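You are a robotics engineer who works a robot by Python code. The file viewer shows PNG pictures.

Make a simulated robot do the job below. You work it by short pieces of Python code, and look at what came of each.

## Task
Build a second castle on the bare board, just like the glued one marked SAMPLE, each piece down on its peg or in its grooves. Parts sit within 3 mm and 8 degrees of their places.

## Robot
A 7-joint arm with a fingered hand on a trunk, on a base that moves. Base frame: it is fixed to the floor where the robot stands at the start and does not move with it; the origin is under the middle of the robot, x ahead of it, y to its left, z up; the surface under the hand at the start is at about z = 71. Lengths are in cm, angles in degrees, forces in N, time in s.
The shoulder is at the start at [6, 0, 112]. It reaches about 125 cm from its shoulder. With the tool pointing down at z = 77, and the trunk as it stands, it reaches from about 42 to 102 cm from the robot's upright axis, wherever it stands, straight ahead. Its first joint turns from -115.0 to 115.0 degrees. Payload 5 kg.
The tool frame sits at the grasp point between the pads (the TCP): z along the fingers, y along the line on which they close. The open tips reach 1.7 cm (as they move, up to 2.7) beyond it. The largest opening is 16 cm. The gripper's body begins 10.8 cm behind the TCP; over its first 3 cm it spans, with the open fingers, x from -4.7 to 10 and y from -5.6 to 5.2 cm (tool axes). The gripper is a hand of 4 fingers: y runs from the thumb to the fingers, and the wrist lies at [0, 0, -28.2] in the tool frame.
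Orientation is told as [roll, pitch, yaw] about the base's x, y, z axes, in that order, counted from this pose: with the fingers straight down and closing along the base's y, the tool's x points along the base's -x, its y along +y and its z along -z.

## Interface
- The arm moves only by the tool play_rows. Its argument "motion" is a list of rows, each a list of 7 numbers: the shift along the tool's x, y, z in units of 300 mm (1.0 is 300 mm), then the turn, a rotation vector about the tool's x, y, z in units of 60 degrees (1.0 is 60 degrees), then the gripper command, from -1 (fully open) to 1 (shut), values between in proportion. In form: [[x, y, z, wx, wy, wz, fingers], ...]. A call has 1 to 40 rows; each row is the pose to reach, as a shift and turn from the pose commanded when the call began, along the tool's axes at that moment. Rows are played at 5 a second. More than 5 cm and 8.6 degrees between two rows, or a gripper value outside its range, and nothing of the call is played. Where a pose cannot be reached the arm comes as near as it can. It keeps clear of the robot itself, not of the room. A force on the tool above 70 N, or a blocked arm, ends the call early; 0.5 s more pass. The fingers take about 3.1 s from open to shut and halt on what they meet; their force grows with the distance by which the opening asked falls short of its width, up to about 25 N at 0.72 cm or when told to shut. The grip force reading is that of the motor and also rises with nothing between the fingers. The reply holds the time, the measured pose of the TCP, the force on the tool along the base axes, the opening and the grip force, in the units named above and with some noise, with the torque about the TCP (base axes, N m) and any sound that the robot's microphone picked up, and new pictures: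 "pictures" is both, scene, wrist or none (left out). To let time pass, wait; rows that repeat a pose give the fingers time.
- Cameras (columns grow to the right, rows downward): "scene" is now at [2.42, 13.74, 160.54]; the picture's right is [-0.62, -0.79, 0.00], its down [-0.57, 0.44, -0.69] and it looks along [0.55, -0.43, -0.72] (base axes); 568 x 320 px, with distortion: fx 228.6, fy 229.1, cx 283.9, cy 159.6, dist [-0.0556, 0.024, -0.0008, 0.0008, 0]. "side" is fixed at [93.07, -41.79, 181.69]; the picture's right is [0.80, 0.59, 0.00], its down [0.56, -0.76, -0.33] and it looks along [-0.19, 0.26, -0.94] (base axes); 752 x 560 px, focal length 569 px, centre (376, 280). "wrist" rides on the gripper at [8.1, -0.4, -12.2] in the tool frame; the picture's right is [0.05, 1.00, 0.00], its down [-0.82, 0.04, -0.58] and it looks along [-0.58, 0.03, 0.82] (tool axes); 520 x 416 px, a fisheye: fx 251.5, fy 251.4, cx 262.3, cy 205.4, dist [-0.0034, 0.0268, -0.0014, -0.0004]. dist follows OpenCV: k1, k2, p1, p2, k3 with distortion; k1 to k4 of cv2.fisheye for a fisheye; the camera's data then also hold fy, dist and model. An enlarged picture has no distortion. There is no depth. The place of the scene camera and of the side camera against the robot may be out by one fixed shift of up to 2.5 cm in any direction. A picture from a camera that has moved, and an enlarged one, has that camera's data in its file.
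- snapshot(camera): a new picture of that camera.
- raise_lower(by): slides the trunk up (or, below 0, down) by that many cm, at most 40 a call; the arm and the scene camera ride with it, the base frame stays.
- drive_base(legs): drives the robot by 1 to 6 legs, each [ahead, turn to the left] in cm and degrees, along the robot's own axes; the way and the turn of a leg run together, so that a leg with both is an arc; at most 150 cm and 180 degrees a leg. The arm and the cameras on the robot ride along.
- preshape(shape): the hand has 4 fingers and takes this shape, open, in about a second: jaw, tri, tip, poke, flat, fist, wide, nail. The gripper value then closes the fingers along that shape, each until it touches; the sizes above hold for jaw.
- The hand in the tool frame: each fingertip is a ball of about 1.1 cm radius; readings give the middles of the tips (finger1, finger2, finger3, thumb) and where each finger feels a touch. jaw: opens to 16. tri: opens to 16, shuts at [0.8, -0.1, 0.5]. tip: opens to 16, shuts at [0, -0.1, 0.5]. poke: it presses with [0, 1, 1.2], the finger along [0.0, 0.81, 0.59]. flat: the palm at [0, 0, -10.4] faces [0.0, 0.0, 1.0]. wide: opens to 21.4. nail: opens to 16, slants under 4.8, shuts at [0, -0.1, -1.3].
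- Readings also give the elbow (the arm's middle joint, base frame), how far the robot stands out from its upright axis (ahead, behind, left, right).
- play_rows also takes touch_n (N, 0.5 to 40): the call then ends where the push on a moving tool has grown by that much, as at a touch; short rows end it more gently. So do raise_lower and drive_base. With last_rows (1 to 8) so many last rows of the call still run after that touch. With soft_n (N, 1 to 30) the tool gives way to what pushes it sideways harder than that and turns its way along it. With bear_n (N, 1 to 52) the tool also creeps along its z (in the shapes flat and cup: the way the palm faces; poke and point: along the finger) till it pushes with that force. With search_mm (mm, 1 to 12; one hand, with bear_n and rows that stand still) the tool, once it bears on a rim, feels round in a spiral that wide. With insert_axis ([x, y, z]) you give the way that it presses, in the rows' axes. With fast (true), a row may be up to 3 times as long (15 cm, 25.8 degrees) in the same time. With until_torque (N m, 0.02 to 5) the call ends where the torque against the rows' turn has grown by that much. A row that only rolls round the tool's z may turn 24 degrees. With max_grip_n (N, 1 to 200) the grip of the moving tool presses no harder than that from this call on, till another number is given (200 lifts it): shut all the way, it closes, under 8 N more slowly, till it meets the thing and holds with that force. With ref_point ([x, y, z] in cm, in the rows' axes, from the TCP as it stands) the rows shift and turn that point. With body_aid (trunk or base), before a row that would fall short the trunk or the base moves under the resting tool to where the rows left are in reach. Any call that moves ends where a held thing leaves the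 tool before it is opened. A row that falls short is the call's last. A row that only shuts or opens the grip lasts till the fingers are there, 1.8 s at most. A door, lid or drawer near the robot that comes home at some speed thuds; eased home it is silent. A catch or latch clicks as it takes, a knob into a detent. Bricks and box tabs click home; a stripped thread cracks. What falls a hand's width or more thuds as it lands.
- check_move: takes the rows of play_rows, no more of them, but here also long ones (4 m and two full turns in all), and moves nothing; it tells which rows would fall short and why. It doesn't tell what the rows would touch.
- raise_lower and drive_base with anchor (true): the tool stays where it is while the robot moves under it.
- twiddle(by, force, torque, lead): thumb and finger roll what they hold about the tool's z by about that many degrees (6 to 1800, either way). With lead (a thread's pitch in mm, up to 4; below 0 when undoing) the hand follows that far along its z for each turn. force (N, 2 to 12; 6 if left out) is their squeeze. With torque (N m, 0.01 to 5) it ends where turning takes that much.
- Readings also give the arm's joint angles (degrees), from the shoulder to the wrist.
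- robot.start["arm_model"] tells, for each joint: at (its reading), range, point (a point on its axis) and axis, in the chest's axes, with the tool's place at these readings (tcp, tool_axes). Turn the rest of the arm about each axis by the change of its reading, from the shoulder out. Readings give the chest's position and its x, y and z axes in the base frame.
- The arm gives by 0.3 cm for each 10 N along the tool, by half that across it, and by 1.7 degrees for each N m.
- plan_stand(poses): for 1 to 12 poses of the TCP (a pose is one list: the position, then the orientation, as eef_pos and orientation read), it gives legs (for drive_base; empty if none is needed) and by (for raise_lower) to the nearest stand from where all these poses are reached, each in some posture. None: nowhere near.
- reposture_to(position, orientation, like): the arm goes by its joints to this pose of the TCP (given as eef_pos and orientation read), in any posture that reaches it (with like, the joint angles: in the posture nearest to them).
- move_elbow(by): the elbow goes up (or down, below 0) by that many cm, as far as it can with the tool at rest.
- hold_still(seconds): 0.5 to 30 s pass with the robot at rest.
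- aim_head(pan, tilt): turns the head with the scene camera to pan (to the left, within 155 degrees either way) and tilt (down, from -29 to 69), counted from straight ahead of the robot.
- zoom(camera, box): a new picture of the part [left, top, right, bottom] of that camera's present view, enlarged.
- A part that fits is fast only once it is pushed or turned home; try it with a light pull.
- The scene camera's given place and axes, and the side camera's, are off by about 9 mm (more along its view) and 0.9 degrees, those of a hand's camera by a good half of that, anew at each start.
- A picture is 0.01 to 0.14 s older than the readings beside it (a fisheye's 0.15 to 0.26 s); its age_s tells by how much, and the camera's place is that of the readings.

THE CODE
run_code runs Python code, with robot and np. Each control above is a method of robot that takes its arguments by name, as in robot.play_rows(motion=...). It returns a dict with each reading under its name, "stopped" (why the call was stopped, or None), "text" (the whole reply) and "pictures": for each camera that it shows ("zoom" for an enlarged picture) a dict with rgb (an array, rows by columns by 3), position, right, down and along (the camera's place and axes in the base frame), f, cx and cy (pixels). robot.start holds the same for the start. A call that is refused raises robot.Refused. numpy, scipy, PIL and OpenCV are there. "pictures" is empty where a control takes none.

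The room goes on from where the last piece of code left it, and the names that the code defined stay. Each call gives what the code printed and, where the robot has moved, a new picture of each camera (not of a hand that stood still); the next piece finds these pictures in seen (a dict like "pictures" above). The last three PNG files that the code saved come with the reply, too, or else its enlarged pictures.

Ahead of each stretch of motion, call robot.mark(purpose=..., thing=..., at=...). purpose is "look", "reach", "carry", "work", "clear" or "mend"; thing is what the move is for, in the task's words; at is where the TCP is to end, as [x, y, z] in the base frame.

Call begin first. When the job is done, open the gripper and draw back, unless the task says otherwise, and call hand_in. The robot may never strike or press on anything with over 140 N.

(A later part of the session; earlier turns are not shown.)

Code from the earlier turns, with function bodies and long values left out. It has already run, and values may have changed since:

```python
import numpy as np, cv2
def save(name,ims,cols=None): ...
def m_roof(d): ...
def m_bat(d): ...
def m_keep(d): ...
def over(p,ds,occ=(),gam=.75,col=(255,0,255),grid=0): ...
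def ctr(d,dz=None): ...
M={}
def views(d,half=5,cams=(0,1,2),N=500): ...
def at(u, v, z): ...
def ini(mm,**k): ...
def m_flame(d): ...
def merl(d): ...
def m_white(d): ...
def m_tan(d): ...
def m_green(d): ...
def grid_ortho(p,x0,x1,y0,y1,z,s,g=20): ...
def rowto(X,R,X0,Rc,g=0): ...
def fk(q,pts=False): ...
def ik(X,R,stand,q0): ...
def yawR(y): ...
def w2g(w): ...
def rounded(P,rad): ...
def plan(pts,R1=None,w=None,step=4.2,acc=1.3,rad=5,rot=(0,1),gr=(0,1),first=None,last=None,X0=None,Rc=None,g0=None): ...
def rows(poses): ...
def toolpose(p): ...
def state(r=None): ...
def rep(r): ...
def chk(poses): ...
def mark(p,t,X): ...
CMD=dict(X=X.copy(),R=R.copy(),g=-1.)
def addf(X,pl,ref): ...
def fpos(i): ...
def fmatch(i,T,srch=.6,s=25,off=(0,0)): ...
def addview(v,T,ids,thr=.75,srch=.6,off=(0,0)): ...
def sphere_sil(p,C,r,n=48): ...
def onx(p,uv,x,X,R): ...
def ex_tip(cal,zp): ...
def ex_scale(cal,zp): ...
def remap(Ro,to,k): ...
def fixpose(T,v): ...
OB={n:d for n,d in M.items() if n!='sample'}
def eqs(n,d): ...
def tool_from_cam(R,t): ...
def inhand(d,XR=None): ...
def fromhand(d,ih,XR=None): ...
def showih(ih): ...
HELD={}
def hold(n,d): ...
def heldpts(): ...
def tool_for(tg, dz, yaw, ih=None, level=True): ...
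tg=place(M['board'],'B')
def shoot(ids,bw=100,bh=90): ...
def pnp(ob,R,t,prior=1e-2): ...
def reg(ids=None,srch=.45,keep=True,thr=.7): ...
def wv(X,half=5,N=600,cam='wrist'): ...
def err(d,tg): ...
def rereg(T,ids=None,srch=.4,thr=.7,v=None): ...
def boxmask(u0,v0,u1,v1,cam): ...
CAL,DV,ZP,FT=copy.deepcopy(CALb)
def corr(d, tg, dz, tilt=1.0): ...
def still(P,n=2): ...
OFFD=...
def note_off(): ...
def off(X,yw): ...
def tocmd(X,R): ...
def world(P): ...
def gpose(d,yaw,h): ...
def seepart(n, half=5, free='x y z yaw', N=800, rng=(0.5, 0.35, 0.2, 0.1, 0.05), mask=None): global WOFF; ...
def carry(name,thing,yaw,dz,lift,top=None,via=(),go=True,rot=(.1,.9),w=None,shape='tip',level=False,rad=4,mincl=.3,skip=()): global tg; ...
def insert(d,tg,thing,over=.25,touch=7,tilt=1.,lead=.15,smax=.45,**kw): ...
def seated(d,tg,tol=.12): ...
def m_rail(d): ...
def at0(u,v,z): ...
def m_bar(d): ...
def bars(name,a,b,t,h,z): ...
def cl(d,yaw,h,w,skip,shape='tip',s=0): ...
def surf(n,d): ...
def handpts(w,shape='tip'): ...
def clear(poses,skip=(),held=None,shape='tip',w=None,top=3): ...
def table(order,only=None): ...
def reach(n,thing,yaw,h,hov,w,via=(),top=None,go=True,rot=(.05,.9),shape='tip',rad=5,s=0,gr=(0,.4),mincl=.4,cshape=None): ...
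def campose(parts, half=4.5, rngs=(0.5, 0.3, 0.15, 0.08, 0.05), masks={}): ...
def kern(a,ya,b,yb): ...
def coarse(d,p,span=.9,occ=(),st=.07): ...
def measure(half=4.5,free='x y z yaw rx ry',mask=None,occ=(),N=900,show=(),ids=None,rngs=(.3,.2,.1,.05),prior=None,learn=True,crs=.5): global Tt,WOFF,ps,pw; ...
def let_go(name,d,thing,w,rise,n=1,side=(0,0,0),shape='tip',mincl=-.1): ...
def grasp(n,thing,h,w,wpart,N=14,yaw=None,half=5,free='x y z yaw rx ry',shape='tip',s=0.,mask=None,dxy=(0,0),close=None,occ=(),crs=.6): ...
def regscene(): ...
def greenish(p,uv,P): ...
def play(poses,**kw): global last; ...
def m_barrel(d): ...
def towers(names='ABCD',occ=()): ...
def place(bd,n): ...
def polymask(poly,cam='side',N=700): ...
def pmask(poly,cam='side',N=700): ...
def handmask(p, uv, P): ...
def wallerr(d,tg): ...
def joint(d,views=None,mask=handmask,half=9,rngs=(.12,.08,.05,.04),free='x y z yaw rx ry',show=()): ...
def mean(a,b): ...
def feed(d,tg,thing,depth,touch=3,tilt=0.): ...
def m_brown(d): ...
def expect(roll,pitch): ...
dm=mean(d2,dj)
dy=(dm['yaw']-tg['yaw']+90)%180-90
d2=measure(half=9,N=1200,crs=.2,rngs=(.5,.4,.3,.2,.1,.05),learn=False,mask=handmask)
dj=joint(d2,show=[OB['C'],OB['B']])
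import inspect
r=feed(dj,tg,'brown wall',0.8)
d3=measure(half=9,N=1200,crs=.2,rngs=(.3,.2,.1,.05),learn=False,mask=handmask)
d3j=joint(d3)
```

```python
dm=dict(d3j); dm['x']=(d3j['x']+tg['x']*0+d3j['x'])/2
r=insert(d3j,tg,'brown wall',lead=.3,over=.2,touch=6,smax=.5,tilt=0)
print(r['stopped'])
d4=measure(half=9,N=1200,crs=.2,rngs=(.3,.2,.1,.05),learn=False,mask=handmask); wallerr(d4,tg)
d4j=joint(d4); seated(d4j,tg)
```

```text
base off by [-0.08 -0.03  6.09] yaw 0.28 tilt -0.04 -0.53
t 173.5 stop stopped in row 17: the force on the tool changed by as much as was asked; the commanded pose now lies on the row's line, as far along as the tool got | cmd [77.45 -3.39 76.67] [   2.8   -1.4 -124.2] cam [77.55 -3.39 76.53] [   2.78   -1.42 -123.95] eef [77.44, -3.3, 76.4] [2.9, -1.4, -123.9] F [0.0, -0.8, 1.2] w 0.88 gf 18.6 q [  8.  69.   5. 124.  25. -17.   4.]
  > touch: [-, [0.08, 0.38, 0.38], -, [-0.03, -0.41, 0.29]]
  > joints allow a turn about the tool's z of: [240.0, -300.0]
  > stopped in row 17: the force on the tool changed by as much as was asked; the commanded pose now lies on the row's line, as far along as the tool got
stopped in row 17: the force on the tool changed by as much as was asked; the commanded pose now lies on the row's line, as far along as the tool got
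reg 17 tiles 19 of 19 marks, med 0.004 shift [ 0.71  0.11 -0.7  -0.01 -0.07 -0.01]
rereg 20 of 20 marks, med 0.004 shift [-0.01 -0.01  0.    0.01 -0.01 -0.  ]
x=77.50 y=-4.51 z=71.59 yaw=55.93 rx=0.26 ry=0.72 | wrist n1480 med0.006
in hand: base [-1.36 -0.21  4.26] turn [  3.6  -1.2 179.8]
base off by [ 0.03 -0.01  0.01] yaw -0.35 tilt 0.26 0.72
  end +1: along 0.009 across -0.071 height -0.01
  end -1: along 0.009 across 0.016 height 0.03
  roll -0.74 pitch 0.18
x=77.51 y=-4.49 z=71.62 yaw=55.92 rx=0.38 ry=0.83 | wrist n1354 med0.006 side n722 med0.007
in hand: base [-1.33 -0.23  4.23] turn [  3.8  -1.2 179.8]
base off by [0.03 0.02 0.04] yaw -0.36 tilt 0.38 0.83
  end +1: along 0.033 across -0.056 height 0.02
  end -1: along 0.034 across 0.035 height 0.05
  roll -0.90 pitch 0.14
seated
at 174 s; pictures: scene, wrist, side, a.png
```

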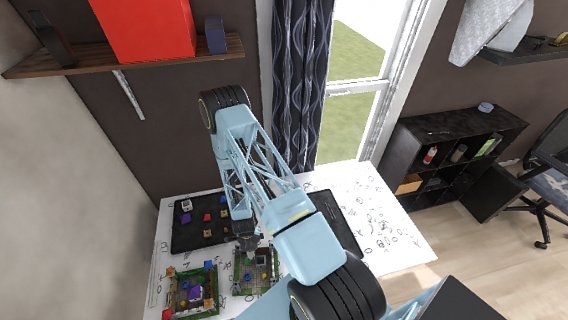

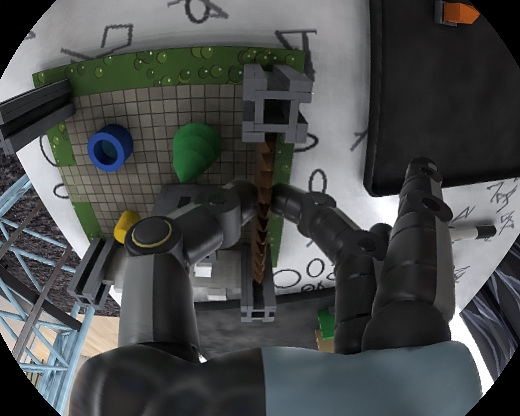

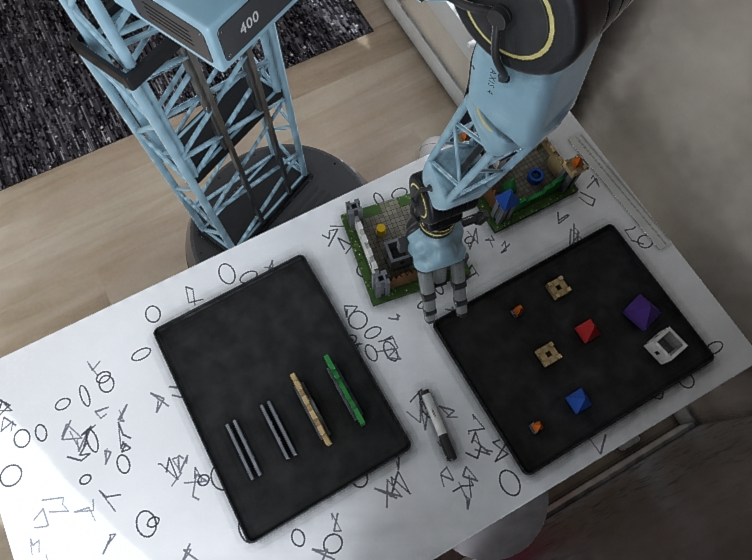

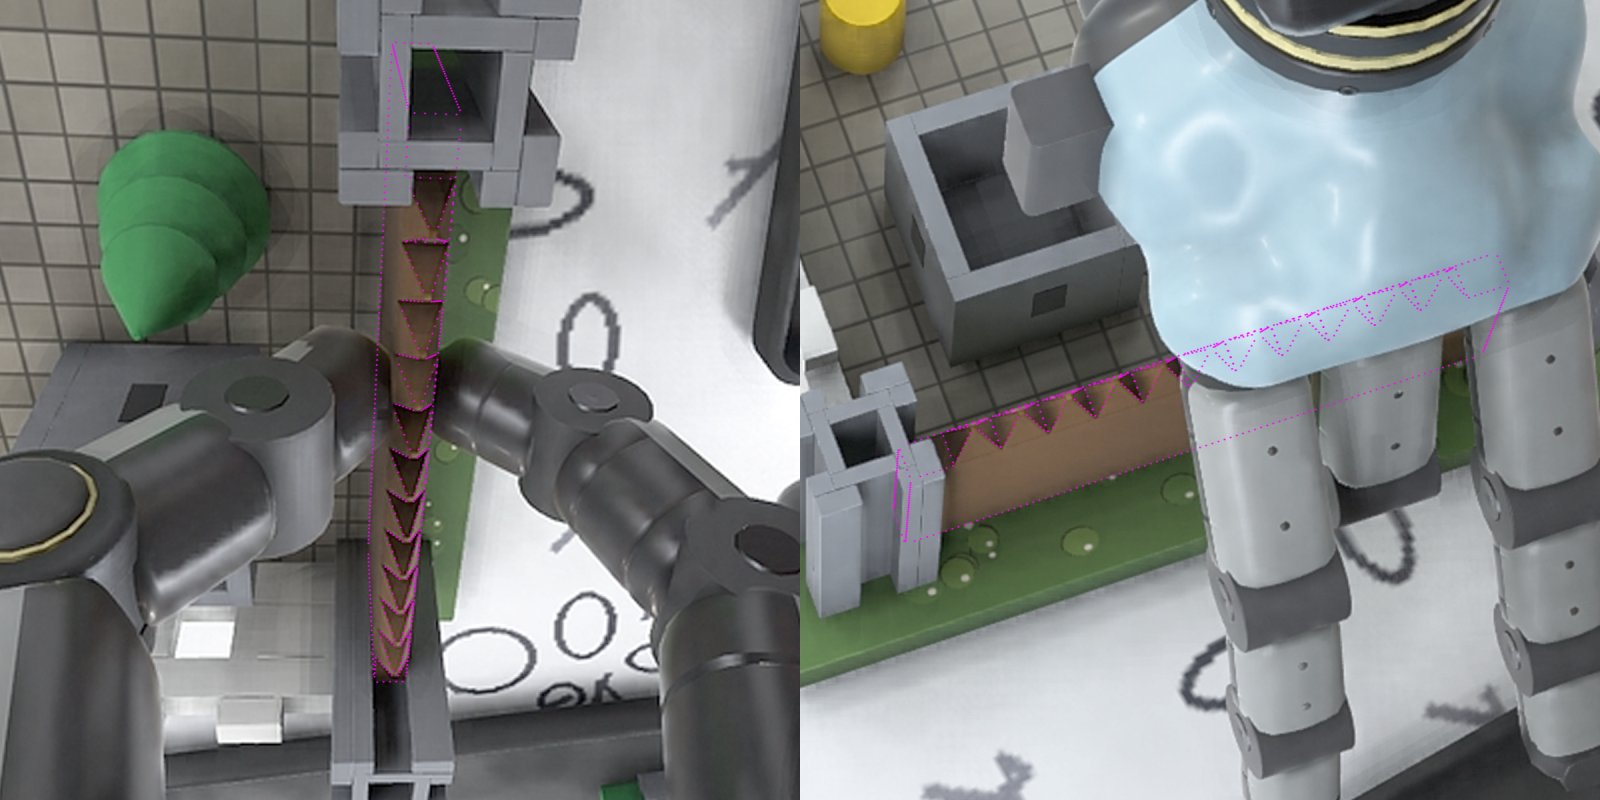

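```python
r=let_go('brown',dict(d4j,z=ZP['board'],rx=0,ry=0),'brown wall',2.0,5.5)
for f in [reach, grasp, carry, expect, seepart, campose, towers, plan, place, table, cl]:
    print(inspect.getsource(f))
print(M['green']); print(M['tan'])
```

```text
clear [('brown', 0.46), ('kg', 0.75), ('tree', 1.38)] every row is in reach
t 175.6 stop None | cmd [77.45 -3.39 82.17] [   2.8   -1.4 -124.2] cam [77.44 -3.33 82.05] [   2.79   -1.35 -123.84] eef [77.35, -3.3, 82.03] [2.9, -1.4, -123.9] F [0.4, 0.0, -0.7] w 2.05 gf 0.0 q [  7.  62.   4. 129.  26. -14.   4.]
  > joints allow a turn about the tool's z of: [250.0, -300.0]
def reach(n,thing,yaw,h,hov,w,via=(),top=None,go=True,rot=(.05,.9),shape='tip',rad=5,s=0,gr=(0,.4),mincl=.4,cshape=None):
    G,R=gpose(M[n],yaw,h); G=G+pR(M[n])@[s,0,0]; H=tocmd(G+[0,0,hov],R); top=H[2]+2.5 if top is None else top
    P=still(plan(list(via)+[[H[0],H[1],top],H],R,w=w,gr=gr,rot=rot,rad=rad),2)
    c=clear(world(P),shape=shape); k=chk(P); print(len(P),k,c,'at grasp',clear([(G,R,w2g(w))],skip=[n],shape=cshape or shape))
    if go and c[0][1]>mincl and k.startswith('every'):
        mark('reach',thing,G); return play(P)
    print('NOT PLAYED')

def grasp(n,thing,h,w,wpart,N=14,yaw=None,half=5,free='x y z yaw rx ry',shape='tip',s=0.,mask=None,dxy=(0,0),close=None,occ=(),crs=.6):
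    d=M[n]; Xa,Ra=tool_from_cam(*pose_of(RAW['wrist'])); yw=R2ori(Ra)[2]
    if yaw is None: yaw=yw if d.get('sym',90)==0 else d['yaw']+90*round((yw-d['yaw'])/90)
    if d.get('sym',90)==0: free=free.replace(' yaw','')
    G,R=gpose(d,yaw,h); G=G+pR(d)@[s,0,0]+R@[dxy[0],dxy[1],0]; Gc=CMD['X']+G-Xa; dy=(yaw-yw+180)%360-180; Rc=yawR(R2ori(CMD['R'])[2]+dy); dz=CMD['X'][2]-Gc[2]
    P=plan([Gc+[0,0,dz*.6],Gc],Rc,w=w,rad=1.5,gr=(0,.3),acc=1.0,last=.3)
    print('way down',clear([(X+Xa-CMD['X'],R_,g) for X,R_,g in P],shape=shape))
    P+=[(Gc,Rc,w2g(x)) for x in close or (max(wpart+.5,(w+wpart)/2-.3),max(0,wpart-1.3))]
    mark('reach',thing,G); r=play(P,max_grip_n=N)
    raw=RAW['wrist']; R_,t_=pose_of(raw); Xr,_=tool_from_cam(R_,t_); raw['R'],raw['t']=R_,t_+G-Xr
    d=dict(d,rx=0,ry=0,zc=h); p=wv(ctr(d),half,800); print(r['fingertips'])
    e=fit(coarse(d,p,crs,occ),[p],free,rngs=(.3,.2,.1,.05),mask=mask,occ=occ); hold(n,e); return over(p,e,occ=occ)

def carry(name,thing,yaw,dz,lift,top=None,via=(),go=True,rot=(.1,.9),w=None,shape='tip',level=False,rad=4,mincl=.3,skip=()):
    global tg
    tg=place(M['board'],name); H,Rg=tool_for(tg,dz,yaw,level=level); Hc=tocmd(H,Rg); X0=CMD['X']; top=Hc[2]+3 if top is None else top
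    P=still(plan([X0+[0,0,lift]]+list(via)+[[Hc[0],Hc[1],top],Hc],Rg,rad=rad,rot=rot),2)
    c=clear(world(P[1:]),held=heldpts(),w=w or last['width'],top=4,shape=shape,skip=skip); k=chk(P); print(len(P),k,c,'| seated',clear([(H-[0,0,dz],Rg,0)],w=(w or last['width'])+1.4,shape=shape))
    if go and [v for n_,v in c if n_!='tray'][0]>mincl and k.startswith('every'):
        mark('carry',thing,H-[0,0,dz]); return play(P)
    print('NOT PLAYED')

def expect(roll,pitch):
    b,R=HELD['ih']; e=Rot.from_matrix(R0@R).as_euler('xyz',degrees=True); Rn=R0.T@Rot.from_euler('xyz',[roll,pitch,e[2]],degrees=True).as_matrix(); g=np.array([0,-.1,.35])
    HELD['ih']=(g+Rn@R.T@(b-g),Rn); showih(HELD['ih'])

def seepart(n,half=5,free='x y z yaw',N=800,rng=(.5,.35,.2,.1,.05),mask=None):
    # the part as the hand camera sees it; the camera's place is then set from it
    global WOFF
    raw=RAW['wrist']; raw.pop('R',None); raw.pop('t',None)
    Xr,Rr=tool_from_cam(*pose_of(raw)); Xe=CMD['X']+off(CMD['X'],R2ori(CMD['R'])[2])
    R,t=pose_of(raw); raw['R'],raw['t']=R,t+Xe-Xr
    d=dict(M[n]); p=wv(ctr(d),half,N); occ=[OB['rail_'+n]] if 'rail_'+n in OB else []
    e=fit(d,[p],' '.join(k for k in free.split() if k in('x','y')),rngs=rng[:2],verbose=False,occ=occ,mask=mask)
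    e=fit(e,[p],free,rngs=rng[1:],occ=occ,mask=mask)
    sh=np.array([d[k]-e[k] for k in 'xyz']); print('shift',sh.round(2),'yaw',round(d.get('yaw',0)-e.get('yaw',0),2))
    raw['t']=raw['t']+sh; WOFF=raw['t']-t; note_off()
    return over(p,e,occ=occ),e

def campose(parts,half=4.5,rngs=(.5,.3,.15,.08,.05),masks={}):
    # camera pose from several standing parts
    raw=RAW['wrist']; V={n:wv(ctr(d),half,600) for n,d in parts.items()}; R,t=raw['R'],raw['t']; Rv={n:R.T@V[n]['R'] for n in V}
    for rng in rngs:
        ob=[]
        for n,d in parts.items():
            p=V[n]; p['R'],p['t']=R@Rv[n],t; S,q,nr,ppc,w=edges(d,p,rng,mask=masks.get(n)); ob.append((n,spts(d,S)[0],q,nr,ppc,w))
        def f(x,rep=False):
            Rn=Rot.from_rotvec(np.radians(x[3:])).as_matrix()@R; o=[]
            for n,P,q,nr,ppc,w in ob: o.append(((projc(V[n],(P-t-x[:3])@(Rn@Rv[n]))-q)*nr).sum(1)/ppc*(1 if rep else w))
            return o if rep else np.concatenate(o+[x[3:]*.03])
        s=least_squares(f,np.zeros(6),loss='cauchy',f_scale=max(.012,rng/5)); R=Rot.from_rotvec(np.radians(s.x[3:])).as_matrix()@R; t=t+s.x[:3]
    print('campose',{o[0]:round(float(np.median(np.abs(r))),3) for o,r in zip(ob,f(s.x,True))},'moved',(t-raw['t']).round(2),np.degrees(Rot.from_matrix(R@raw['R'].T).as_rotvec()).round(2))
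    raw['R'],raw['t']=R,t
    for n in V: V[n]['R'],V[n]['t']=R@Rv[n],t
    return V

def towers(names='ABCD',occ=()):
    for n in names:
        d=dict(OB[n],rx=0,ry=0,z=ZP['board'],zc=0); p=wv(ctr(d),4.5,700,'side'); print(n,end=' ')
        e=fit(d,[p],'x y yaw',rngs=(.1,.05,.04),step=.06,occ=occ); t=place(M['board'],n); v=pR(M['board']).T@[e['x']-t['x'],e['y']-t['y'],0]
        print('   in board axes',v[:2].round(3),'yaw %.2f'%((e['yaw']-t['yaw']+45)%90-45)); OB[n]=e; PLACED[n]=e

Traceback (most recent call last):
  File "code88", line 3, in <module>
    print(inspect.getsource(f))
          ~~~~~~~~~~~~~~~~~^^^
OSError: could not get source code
at 176 s; pictures: scene, wrist, side
```

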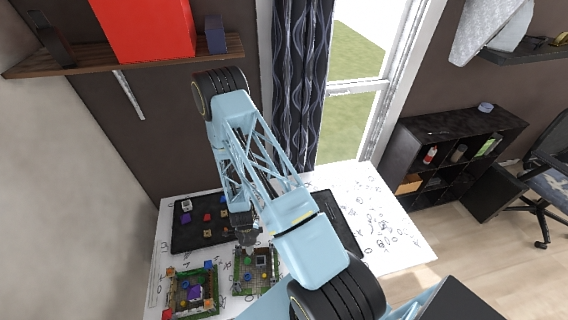

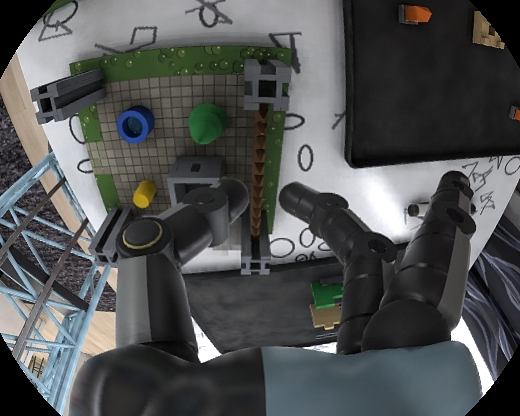

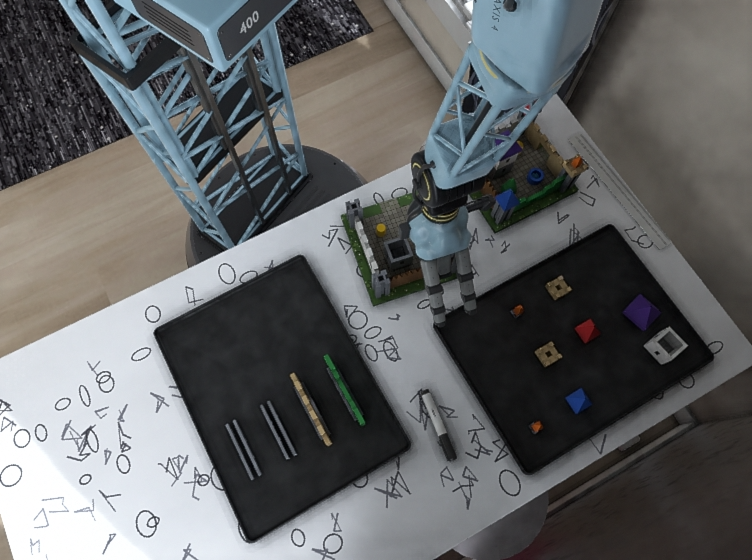

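```python
def sh(d): return {k:(round(float(v),3) if isinstance(v,(float,np.floating)) else (v.__name__ if callable(v) else v)) for k,v in d.items()}
for n in M: print(n,sh(M[n]))
print()
for n in OB: print(n,sh(OB[n]))
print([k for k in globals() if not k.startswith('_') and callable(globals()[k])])
```

```text
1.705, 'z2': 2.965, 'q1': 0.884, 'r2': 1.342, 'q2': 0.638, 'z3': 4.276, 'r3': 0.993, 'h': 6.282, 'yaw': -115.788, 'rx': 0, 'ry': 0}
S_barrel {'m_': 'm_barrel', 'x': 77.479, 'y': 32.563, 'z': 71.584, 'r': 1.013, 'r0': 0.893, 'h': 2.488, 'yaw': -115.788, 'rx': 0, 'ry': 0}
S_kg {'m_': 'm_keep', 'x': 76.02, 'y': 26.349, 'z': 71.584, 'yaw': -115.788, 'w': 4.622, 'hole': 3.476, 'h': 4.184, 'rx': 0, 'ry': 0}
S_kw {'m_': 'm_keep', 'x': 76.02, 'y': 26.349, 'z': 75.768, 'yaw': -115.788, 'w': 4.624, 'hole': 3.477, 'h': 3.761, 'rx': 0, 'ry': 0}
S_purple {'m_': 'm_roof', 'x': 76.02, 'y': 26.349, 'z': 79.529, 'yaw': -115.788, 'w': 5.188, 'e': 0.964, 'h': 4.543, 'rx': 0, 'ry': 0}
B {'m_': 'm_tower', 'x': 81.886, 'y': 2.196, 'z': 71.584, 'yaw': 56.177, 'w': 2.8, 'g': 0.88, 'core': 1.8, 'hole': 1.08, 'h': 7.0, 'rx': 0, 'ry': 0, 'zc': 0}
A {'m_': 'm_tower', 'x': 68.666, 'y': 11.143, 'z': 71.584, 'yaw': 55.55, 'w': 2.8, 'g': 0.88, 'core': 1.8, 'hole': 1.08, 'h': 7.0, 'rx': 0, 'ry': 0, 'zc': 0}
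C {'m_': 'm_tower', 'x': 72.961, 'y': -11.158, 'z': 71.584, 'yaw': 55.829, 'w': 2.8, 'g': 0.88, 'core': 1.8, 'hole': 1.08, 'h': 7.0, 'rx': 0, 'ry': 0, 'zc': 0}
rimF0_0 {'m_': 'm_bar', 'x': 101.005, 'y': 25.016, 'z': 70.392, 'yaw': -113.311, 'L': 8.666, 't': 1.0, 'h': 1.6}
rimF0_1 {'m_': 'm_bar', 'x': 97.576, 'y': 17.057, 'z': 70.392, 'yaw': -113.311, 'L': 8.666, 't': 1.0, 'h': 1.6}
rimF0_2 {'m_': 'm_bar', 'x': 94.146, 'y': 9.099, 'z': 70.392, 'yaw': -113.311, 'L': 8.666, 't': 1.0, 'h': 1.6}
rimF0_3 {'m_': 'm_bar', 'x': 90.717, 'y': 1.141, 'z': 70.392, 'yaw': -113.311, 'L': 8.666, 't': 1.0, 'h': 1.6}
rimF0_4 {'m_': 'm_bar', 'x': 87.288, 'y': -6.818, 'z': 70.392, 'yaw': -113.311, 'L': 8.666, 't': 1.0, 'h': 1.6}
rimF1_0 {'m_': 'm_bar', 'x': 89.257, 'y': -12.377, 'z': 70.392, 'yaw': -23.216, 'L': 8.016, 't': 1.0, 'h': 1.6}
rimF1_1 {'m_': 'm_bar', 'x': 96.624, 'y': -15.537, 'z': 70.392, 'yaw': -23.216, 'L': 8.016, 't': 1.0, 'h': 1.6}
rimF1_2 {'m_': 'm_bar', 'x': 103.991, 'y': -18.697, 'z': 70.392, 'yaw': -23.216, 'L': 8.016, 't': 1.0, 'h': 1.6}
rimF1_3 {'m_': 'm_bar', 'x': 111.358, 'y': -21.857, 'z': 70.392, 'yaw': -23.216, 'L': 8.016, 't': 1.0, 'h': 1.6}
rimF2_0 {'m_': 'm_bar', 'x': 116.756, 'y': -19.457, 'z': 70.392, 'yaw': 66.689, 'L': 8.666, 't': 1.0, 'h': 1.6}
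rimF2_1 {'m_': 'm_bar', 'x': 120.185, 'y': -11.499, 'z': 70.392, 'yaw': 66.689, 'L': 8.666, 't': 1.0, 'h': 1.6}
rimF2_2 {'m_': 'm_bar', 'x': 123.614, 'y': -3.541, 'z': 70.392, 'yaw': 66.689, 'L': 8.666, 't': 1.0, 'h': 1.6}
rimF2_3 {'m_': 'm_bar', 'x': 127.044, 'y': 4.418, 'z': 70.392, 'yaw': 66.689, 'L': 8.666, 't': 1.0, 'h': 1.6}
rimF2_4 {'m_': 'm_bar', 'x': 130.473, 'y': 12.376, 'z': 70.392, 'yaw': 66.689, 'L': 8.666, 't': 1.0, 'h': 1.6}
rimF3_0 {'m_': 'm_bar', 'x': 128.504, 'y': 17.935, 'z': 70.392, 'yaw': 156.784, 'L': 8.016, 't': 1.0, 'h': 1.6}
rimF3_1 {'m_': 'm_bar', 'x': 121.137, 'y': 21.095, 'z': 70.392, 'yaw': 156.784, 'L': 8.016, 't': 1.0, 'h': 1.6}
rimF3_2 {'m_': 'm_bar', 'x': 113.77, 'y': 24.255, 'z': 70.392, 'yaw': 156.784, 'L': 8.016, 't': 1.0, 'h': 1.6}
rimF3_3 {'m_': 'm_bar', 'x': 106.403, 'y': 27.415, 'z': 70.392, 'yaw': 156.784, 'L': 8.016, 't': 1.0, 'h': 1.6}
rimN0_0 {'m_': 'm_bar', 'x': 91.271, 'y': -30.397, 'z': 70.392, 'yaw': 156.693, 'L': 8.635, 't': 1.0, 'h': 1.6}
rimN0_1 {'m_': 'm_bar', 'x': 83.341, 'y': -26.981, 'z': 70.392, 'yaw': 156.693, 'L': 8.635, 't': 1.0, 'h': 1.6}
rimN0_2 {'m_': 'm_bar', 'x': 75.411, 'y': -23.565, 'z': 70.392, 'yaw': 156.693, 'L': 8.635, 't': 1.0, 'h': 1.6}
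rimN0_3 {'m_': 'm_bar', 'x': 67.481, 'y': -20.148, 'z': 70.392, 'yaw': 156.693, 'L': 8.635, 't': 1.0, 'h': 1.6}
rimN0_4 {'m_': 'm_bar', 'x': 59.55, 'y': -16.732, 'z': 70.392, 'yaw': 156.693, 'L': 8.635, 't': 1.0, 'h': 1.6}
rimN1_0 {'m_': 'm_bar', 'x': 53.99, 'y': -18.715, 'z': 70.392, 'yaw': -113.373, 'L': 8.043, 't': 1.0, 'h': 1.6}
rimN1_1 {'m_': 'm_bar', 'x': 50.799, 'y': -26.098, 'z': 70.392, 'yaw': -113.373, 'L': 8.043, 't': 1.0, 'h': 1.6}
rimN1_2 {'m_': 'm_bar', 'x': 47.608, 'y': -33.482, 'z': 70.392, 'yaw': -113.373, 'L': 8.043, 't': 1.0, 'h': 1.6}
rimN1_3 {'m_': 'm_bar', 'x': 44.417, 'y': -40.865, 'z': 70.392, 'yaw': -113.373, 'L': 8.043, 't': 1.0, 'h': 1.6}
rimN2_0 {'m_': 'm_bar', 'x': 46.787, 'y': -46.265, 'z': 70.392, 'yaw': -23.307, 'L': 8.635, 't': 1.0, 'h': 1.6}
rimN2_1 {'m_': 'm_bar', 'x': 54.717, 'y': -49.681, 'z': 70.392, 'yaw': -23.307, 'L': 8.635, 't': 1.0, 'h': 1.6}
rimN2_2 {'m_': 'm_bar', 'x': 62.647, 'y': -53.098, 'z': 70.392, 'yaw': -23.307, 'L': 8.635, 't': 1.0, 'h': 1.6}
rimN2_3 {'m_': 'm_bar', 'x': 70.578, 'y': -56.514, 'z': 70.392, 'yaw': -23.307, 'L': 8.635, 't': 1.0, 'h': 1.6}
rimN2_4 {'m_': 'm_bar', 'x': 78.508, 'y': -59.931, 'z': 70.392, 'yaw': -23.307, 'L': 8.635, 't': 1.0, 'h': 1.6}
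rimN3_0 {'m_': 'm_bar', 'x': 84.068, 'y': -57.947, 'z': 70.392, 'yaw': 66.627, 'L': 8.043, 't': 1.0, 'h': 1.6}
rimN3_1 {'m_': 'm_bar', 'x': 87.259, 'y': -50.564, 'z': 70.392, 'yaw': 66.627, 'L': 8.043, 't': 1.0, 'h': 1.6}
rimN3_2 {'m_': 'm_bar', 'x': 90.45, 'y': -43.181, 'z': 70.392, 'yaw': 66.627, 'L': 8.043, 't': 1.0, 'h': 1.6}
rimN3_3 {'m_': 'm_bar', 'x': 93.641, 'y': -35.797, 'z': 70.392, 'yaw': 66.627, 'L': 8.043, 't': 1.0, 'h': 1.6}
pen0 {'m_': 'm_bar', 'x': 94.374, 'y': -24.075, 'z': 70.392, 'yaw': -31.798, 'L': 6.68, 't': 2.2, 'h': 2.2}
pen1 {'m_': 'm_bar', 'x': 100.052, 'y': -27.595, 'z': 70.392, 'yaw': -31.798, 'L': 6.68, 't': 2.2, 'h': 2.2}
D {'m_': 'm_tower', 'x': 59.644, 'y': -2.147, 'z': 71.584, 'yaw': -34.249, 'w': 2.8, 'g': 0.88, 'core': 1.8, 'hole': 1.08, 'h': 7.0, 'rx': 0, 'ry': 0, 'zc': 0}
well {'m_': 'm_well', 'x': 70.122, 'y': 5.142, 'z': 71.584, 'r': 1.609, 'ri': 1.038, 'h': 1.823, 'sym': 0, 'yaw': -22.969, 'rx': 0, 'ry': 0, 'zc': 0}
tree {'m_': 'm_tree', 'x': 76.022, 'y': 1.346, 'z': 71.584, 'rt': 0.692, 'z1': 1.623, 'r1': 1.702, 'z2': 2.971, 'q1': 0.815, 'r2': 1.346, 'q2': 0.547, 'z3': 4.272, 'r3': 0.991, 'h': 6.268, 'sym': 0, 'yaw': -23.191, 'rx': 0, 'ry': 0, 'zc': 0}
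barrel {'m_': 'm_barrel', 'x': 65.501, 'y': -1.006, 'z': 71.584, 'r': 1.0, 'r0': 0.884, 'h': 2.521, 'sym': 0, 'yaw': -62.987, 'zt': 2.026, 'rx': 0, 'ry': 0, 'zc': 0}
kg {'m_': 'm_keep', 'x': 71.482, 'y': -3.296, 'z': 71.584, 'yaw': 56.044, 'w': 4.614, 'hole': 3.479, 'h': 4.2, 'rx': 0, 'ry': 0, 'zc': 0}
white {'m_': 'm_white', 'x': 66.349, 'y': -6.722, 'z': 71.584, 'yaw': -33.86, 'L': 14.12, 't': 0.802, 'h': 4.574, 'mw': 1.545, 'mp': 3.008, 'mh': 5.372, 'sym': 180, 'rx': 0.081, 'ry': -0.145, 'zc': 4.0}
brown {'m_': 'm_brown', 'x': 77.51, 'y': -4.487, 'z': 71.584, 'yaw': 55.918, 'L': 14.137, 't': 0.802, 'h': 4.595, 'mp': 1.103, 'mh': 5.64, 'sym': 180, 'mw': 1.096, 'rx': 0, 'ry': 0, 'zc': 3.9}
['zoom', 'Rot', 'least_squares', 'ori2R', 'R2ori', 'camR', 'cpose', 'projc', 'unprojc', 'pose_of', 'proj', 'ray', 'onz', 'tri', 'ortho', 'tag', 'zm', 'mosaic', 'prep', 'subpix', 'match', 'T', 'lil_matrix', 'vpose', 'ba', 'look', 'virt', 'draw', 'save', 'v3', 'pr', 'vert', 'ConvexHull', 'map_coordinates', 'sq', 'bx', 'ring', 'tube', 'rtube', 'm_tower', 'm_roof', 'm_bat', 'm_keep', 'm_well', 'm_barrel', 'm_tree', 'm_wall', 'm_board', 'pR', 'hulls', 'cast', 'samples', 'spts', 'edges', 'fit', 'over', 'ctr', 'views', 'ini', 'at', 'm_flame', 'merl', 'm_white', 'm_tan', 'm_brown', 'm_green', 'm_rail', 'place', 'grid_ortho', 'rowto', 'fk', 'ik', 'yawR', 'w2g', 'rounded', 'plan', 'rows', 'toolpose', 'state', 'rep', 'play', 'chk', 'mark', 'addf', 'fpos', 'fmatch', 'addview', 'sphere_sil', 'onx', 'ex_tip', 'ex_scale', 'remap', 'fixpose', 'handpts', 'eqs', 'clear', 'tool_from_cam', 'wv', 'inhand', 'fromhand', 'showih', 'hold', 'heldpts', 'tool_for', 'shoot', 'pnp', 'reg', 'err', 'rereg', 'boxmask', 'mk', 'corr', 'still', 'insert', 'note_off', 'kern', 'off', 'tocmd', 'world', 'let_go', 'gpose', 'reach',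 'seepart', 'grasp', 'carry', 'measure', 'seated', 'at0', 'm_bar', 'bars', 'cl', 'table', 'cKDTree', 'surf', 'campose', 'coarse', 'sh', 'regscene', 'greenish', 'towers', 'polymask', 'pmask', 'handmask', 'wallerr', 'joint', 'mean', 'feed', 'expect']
at 176 s; pictures: none, as the robot has not moved
```

```python
for n in ['green','tan','red','blue','purple','kw','bat1','bat2','f1','f2','board']: print(n,sh(M[n]))
print([n for n in OB if not n.startswith('rim')])
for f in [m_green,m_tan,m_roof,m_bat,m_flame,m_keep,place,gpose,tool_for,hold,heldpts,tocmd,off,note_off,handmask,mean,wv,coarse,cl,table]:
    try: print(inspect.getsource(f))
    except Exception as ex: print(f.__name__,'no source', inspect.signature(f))
```

```text
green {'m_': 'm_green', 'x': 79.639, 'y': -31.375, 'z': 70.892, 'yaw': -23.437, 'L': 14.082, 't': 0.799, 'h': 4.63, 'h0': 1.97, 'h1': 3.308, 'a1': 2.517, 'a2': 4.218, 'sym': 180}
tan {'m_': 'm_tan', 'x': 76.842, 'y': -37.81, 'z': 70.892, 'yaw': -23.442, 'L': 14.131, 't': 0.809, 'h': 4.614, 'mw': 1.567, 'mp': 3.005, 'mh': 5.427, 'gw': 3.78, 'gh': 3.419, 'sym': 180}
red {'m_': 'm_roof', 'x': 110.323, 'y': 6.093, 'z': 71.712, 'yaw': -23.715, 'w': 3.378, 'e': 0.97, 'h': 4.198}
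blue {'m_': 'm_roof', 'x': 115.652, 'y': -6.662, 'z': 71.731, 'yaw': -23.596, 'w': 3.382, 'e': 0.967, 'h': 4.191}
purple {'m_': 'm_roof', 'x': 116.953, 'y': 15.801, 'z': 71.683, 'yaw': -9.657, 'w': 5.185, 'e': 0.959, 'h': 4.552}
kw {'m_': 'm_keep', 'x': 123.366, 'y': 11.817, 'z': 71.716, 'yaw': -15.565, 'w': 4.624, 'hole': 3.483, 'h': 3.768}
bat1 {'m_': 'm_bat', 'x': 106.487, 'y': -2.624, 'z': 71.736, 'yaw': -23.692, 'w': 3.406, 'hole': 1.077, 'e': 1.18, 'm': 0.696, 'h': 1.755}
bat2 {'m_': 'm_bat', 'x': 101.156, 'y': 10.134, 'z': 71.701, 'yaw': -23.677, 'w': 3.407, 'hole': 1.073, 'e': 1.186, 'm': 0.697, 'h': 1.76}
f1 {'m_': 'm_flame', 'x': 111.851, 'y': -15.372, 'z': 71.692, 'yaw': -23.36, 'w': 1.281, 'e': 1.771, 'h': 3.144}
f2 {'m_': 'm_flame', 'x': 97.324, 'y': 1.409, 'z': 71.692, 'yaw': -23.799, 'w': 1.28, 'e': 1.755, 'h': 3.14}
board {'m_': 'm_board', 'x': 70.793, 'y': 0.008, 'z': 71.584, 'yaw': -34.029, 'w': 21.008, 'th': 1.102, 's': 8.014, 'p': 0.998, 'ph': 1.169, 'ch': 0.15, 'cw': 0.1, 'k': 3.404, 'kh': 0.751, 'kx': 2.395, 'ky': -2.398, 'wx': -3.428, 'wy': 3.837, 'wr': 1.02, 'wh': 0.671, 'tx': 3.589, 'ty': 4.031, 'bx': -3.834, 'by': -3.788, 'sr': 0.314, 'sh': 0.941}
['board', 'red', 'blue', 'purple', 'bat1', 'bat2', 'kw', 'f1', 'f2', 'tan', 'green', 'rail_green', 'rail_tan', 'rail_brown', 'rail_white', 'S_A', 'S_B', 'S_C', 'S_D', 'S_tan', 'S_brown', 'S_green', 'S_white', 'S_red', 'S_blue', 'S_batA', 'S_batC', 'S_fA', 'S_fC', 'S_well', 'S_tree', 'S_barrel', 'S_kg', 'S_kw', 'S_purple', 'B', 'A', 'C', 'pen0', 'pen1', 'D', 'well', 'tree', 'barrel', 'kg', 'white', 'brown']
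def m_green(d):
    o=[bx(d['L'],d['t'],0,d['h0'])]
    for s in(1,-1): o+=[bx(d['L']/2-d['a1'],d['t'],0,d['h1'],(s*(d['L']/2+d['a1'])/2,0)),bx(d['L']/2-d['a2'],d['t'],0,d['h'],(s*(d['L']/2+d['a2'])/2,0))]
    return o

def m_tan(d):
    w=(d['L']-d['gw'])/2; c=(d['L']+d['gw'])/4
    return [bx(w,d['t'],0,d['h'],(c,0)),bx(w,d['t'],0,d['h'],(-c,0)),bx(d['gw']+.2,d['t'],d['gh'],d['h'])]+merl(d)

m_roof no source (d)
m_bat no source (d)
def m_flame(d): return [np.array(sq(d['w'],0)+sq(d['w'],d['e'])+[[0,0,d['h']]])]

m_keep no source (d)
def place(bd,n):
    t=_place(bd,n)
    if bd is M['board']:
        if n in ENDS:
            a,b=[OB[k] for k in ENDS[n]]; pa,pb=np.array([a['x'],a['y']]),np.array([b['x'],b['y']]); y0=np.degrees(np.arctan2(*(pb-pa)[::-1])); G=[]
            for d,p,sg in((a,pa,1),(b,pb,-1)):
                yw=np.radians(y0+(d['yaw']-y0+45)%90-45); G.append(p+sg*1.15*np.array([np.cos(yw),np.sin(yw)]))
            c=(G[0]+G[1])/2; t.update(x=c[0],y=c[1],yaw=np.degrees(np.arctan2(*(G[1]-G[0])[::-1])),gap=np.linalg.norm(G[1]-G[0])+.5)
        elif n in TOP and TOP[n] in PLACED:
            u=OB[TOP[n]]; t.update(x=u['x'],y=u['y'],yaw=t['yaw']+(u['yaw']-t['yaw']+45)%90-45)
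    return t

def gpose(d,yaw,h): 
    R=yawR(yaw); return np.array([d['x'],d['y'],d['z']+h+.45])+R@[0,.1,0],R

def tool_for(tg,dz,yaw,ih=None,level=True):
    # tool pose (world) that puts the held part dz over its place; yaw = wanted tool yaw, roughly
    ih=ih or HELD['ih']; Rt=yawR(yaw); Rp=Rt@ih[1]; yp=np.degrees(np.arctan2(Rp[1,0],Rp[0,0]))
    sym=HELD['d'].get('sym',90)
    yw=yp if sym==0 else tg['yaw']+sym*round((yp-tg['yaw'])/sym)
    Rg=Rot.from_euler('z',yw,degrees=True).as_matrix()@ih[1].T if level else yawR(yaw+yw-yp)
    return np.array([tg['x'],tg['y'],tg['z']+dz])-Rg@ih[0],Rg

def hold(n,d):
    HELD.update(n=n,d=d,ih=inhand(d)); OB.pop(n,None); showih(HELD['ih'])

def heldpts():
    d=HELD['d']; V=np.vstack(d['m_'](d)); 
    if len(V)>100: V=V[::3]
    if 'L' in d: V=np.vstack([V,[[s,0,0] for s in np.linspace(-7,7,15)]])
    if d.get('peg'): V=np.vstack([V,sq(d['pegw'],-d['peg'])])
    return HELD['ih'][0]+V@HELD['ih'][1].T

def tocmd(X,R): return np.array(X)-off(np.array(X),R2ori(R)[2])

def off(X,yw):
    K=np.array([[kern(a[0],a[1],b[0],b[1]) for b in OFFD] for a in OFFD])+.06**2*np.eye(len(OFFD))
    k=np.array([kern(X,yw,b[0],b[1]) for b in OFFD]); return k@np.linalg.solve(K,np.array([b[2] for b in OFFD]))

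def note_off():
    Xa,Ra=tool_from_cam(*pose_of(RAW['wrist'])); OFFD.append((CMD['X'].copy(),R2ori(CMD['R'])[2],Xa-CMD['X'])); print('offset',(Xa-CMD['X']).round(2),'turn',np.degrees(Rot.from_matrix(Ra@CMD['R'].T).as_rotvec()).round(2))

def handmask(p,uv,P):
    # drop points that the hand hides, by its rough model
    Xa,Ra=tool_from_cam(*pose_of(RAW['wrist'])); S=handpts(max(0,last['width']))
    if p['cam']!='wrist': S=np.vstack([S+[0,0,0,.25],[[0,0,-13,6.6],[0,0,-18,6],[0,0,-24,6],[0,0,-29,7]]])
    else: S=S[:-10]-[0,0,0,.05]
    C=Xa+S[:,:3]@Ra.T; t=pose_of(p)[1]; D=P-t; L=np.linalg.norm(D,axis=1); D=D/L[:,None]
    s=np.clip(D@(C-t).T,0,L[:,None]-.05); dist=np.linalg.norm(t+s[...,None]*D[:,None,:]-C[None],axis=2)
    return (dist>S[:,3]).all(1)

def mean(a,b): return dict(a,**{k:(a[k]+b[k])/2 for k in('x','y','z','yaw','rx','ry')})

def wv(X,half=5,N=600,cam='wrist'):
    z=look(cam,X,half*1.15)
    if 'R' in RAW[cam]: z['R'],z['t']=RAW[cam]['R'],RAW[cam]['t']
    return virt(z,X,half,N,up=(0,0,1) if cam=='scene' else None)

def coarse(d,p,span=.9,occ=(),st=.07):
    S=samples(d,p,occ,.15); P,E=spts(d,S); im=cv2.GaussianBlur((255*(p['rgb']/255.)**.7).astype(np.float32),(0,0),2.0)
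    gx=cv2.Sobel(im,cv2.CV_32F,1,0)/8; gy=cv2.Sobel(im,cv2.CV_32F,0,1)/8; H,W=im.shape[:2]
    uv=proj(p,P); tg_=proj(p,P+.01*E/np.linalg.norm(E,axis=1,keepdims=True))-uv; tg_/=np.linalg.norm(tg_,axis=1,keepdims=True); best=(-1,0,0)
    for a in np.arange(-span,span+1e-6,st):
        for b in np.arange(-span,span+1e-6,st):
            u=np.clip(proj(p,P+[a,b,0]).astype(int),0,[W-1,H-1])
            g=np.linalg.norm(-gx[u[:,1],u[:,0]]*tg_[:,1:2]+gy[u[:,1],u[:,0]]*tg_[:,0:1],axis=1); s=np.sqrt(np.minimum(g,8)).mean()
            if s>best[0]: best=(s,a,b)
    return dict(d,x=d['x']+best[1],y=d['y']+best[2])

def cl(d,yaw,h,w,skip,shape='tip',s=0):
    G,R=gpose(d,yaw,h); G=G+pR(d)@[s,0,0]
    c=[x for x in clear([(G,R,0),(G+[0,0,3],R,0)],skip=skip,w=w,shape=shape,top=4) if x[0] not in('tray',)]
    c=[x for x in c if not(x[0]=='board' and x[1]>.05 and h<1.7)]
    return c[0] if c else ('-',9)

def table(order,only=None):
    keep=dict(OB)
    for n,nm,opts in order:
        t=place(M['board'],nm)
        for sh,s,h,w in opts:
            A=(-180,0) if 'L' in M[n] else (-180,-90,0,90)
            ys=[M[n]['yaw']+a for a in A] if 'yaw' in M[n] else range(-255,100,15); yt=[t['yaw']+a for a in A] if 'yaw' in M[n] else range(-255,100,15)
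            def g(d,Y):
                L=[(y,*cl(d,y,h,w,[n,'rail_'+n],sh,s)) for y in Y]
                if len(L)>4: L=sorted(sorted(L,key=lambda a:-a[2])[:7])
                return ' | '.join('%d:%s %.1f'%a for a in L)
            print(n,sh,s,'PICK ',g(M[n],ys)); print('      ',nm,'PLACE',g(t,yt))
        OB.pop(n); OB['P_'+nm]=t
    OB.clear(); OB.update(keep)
at 176 s; pictures: none, as the robot has not moved
```

```python
table([('green','green',[('tip',s,h,2.0) for s,h in [(-4.8,3.9),(-4.7,4.1),(4.8,3.9),(-3.4,2.7),(3.4,2.7),(-3.0,2.8),(3.0,2.8),(0,1.5)]]),
       ('tan','tan',[('tip',0,4.0,2.0)])])
print(sh(place(M['board'],'green')))
```

```text
green tip -4.8 PICK  -203:tan 0.9 | -23:tan 2.1
       green PLACE -214:A 0.8 | -34:S_brown -0.6
green tip -4.7 PICK  -203:tan 1.0 | -23:tan 2.2
       green PLACE -214:kg 0.8 | -34:S_brown -0.6
green tip 4.8 PICK  -203:tan 0.9 | -23:pen0 1.8
       green PLACE -214:brown -1.2 | -34:S_blue -1.7
green tip -3.4 PICK  -203:tan 0.3 | -23:tan 1.6
       green PLACE -214:kg -0.6 | -34:S_blue -1.7
green tip 3.4 PICK  -203:tan 0.3 | -23:pen0 1.0
       green PLACE -214:kg -1.4 | -34:S_B -2.2
green tip -3.0 PICK  -203:tan 0.5 | -23:tan 1.7
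       green PLACE -214:kg -1.0 | -34:S_blue -1.9
green tip 3.0 PICK  -203:tan 0.5 | -23:pen0 1.3
       green PLACE -214:kg -1.0 | -34:S_blue -1.9
green tip 0 PICK  -203:tan -0.1 | -23:tan 1.1
       green PLACE -214:kg -2.9 | -34:S_brown -1.5
tan tip 0 PICK  -203:rail_brown 3.0 | -23:rimN0_2 2.5
       tan PLACE -124:kg -0.9 | 55:well 2.6
{'m_': 'm_green', 'x': 75.272, 'y': 6.664, 'z': 71.584, 'yaw': -34.079, 'L': 14.082, 't': 0.799, 'h': 4.63, 'h0': 1.97, 'h1': 3.308, 'a1': 2.517, 'a2': 4.218, 'sym': 180, 'rx': 0, 'ry': 0, 'gap': 14.163}
at 176 s; pictures: none, as the robot has not moved
```

```python
OB.pop('rail_brown',None) if False else None
reach('green','green wall',-203.4,3.95,4.0,3.0,via=[CMD['X']+[0,-1,2.5]],top=84,s=-4.8,go=False)
print(OFFD[-12:])
```

```text
17 every row is in reach [('green', 2.76), ('tan', 3.11), ('brown', 3.68)] at grasp [('tan', 0.91), ('rail_green', 2.04), ('rimN0_2', 2.62)]
NOT PLAYED
[(array([68.82,  5.09, 75.68]), np.float64(-108.00457003753421), array([ 0.76,  0.02, -1.02])), (array([103.95, -16.13,  78.48]), np.float64(-119.99999999999997), array([ 0.85,  0.  , -0.88])), (array([75.27,  1.21, 77.12]), np.float64(-142.99999999999997), array([ 0.67,  0.03, -0.91])), (array([112.19,   9.24,  77.11]), np.float64(-131.99999999999997), array([ 0.75,  0.22, -1.06])), (array([64.76, -0.99, 76.14]), np.float64(165.0), array([ 0.65, -0.01, -0.92])), (array([109.52,  20.92,  78.72]), np.float64(172.02979953409235), array([ 0.85,  0.16, -1.13])), (array([70.79, -3.36, 77.4 ]), np.float64(-124.1557141761287), array([ 0.67, -0.02, -0.84])), (array([ 69.21, -50.13,  79.49]), np.float64(156.56386457202336), array([ 0.72, -0.15, -0.79])), (array([64.45, -5.9 , 84.44]), np.float64(145.64356861816518), array([ 0.69, -0.02, -0.75])), (array([64.37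, -5.85, 83.94]), np.float64(145.81028124712137), array([ 0.78,  0.  , -0.82])), (array([ 74.58, -44.76,  79.43]), np.float64(156.56146962026818), array([ 0.9 , -0.1 , -0.92])), (array([77.5 , -3.32, 84.3 ]), np.float64(-123.71002383592814), array([ 0.78,  0.08, -1.03]))]
at 176 s; pictures: scene, wrist, side
```

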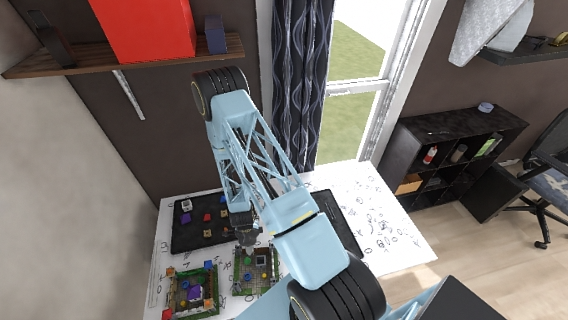

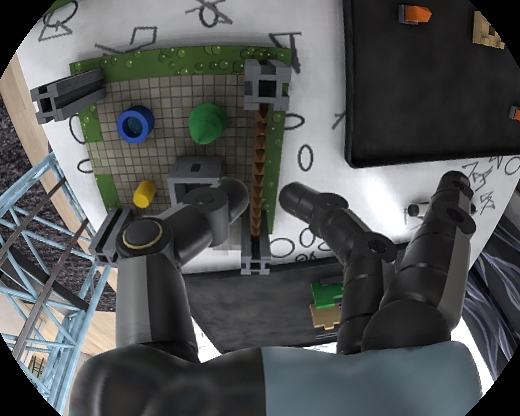

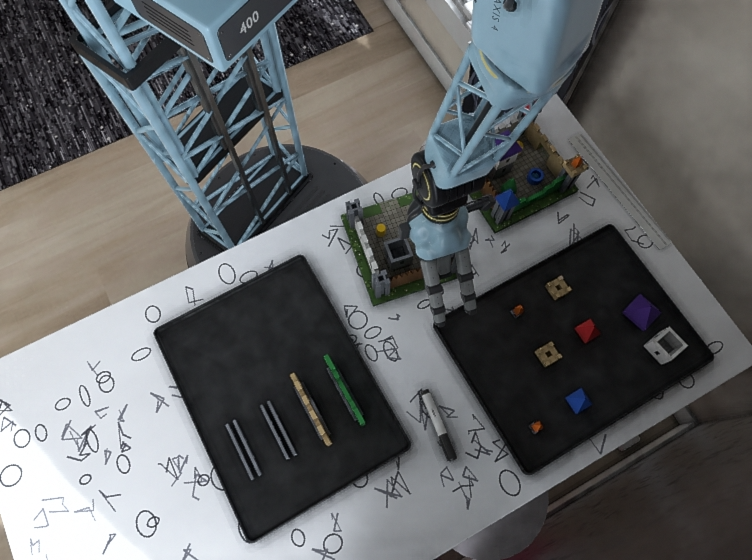

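```python
r=reach('green','green wall',-203.4,3.95,3.6,2.4,via=[CMD['X']+[0,-1,2.2]],top=83,s=-4.8)
im,e=seepart('green',half=9,free='x y z yaw',N=1100,mask=handmask)
ps=wv(ctr(M['green']),9,1100,'side')
save('a',[cv2.resize(im,(800,800),interpolation=cv2.INTER_AREA),cv2.resize(over(ps,M['green']),(800,800),interpolation=cv2.INTER_AREA)])
```

```text
16 every row is in reach [('green', 2.26), ('tan', 2.85), ('C', 2.92)] at grasp [('tan', 0.91), ('rail_green', 1.89), ('tray', 2.7)]
t 179.0 stop None | cmd [ 74.38 -29.49  79.78] [  0.    0.  156.6] cam [ 74.54 -29.45  79.7 ] [  0.08  -0.26 156.71] eef [74.43, -29.4, 79.61] [0.1, -0.4, 156.7] F [-0.1, -1.1, -1.0] w 2.43 gf 0.1 q [ 39.  65.   2. 118.  46.  -3.  30.]
  > mean force: [0.04, -0.09, -0.39]
  > joints allow a turn about the tool's z of: [210.0, -360.0]
x=79.59 y=-31.48 z=70.85 yaw=-23.40 | wrist n607 med0.009
shift [0.05 0.1  0.04] yaw -0.04
offset [ 0.86  0.04 -0.84] turn [0.03 0.27 0.11]
at 179 s; pictures: scene, wrist, side, a.png
```

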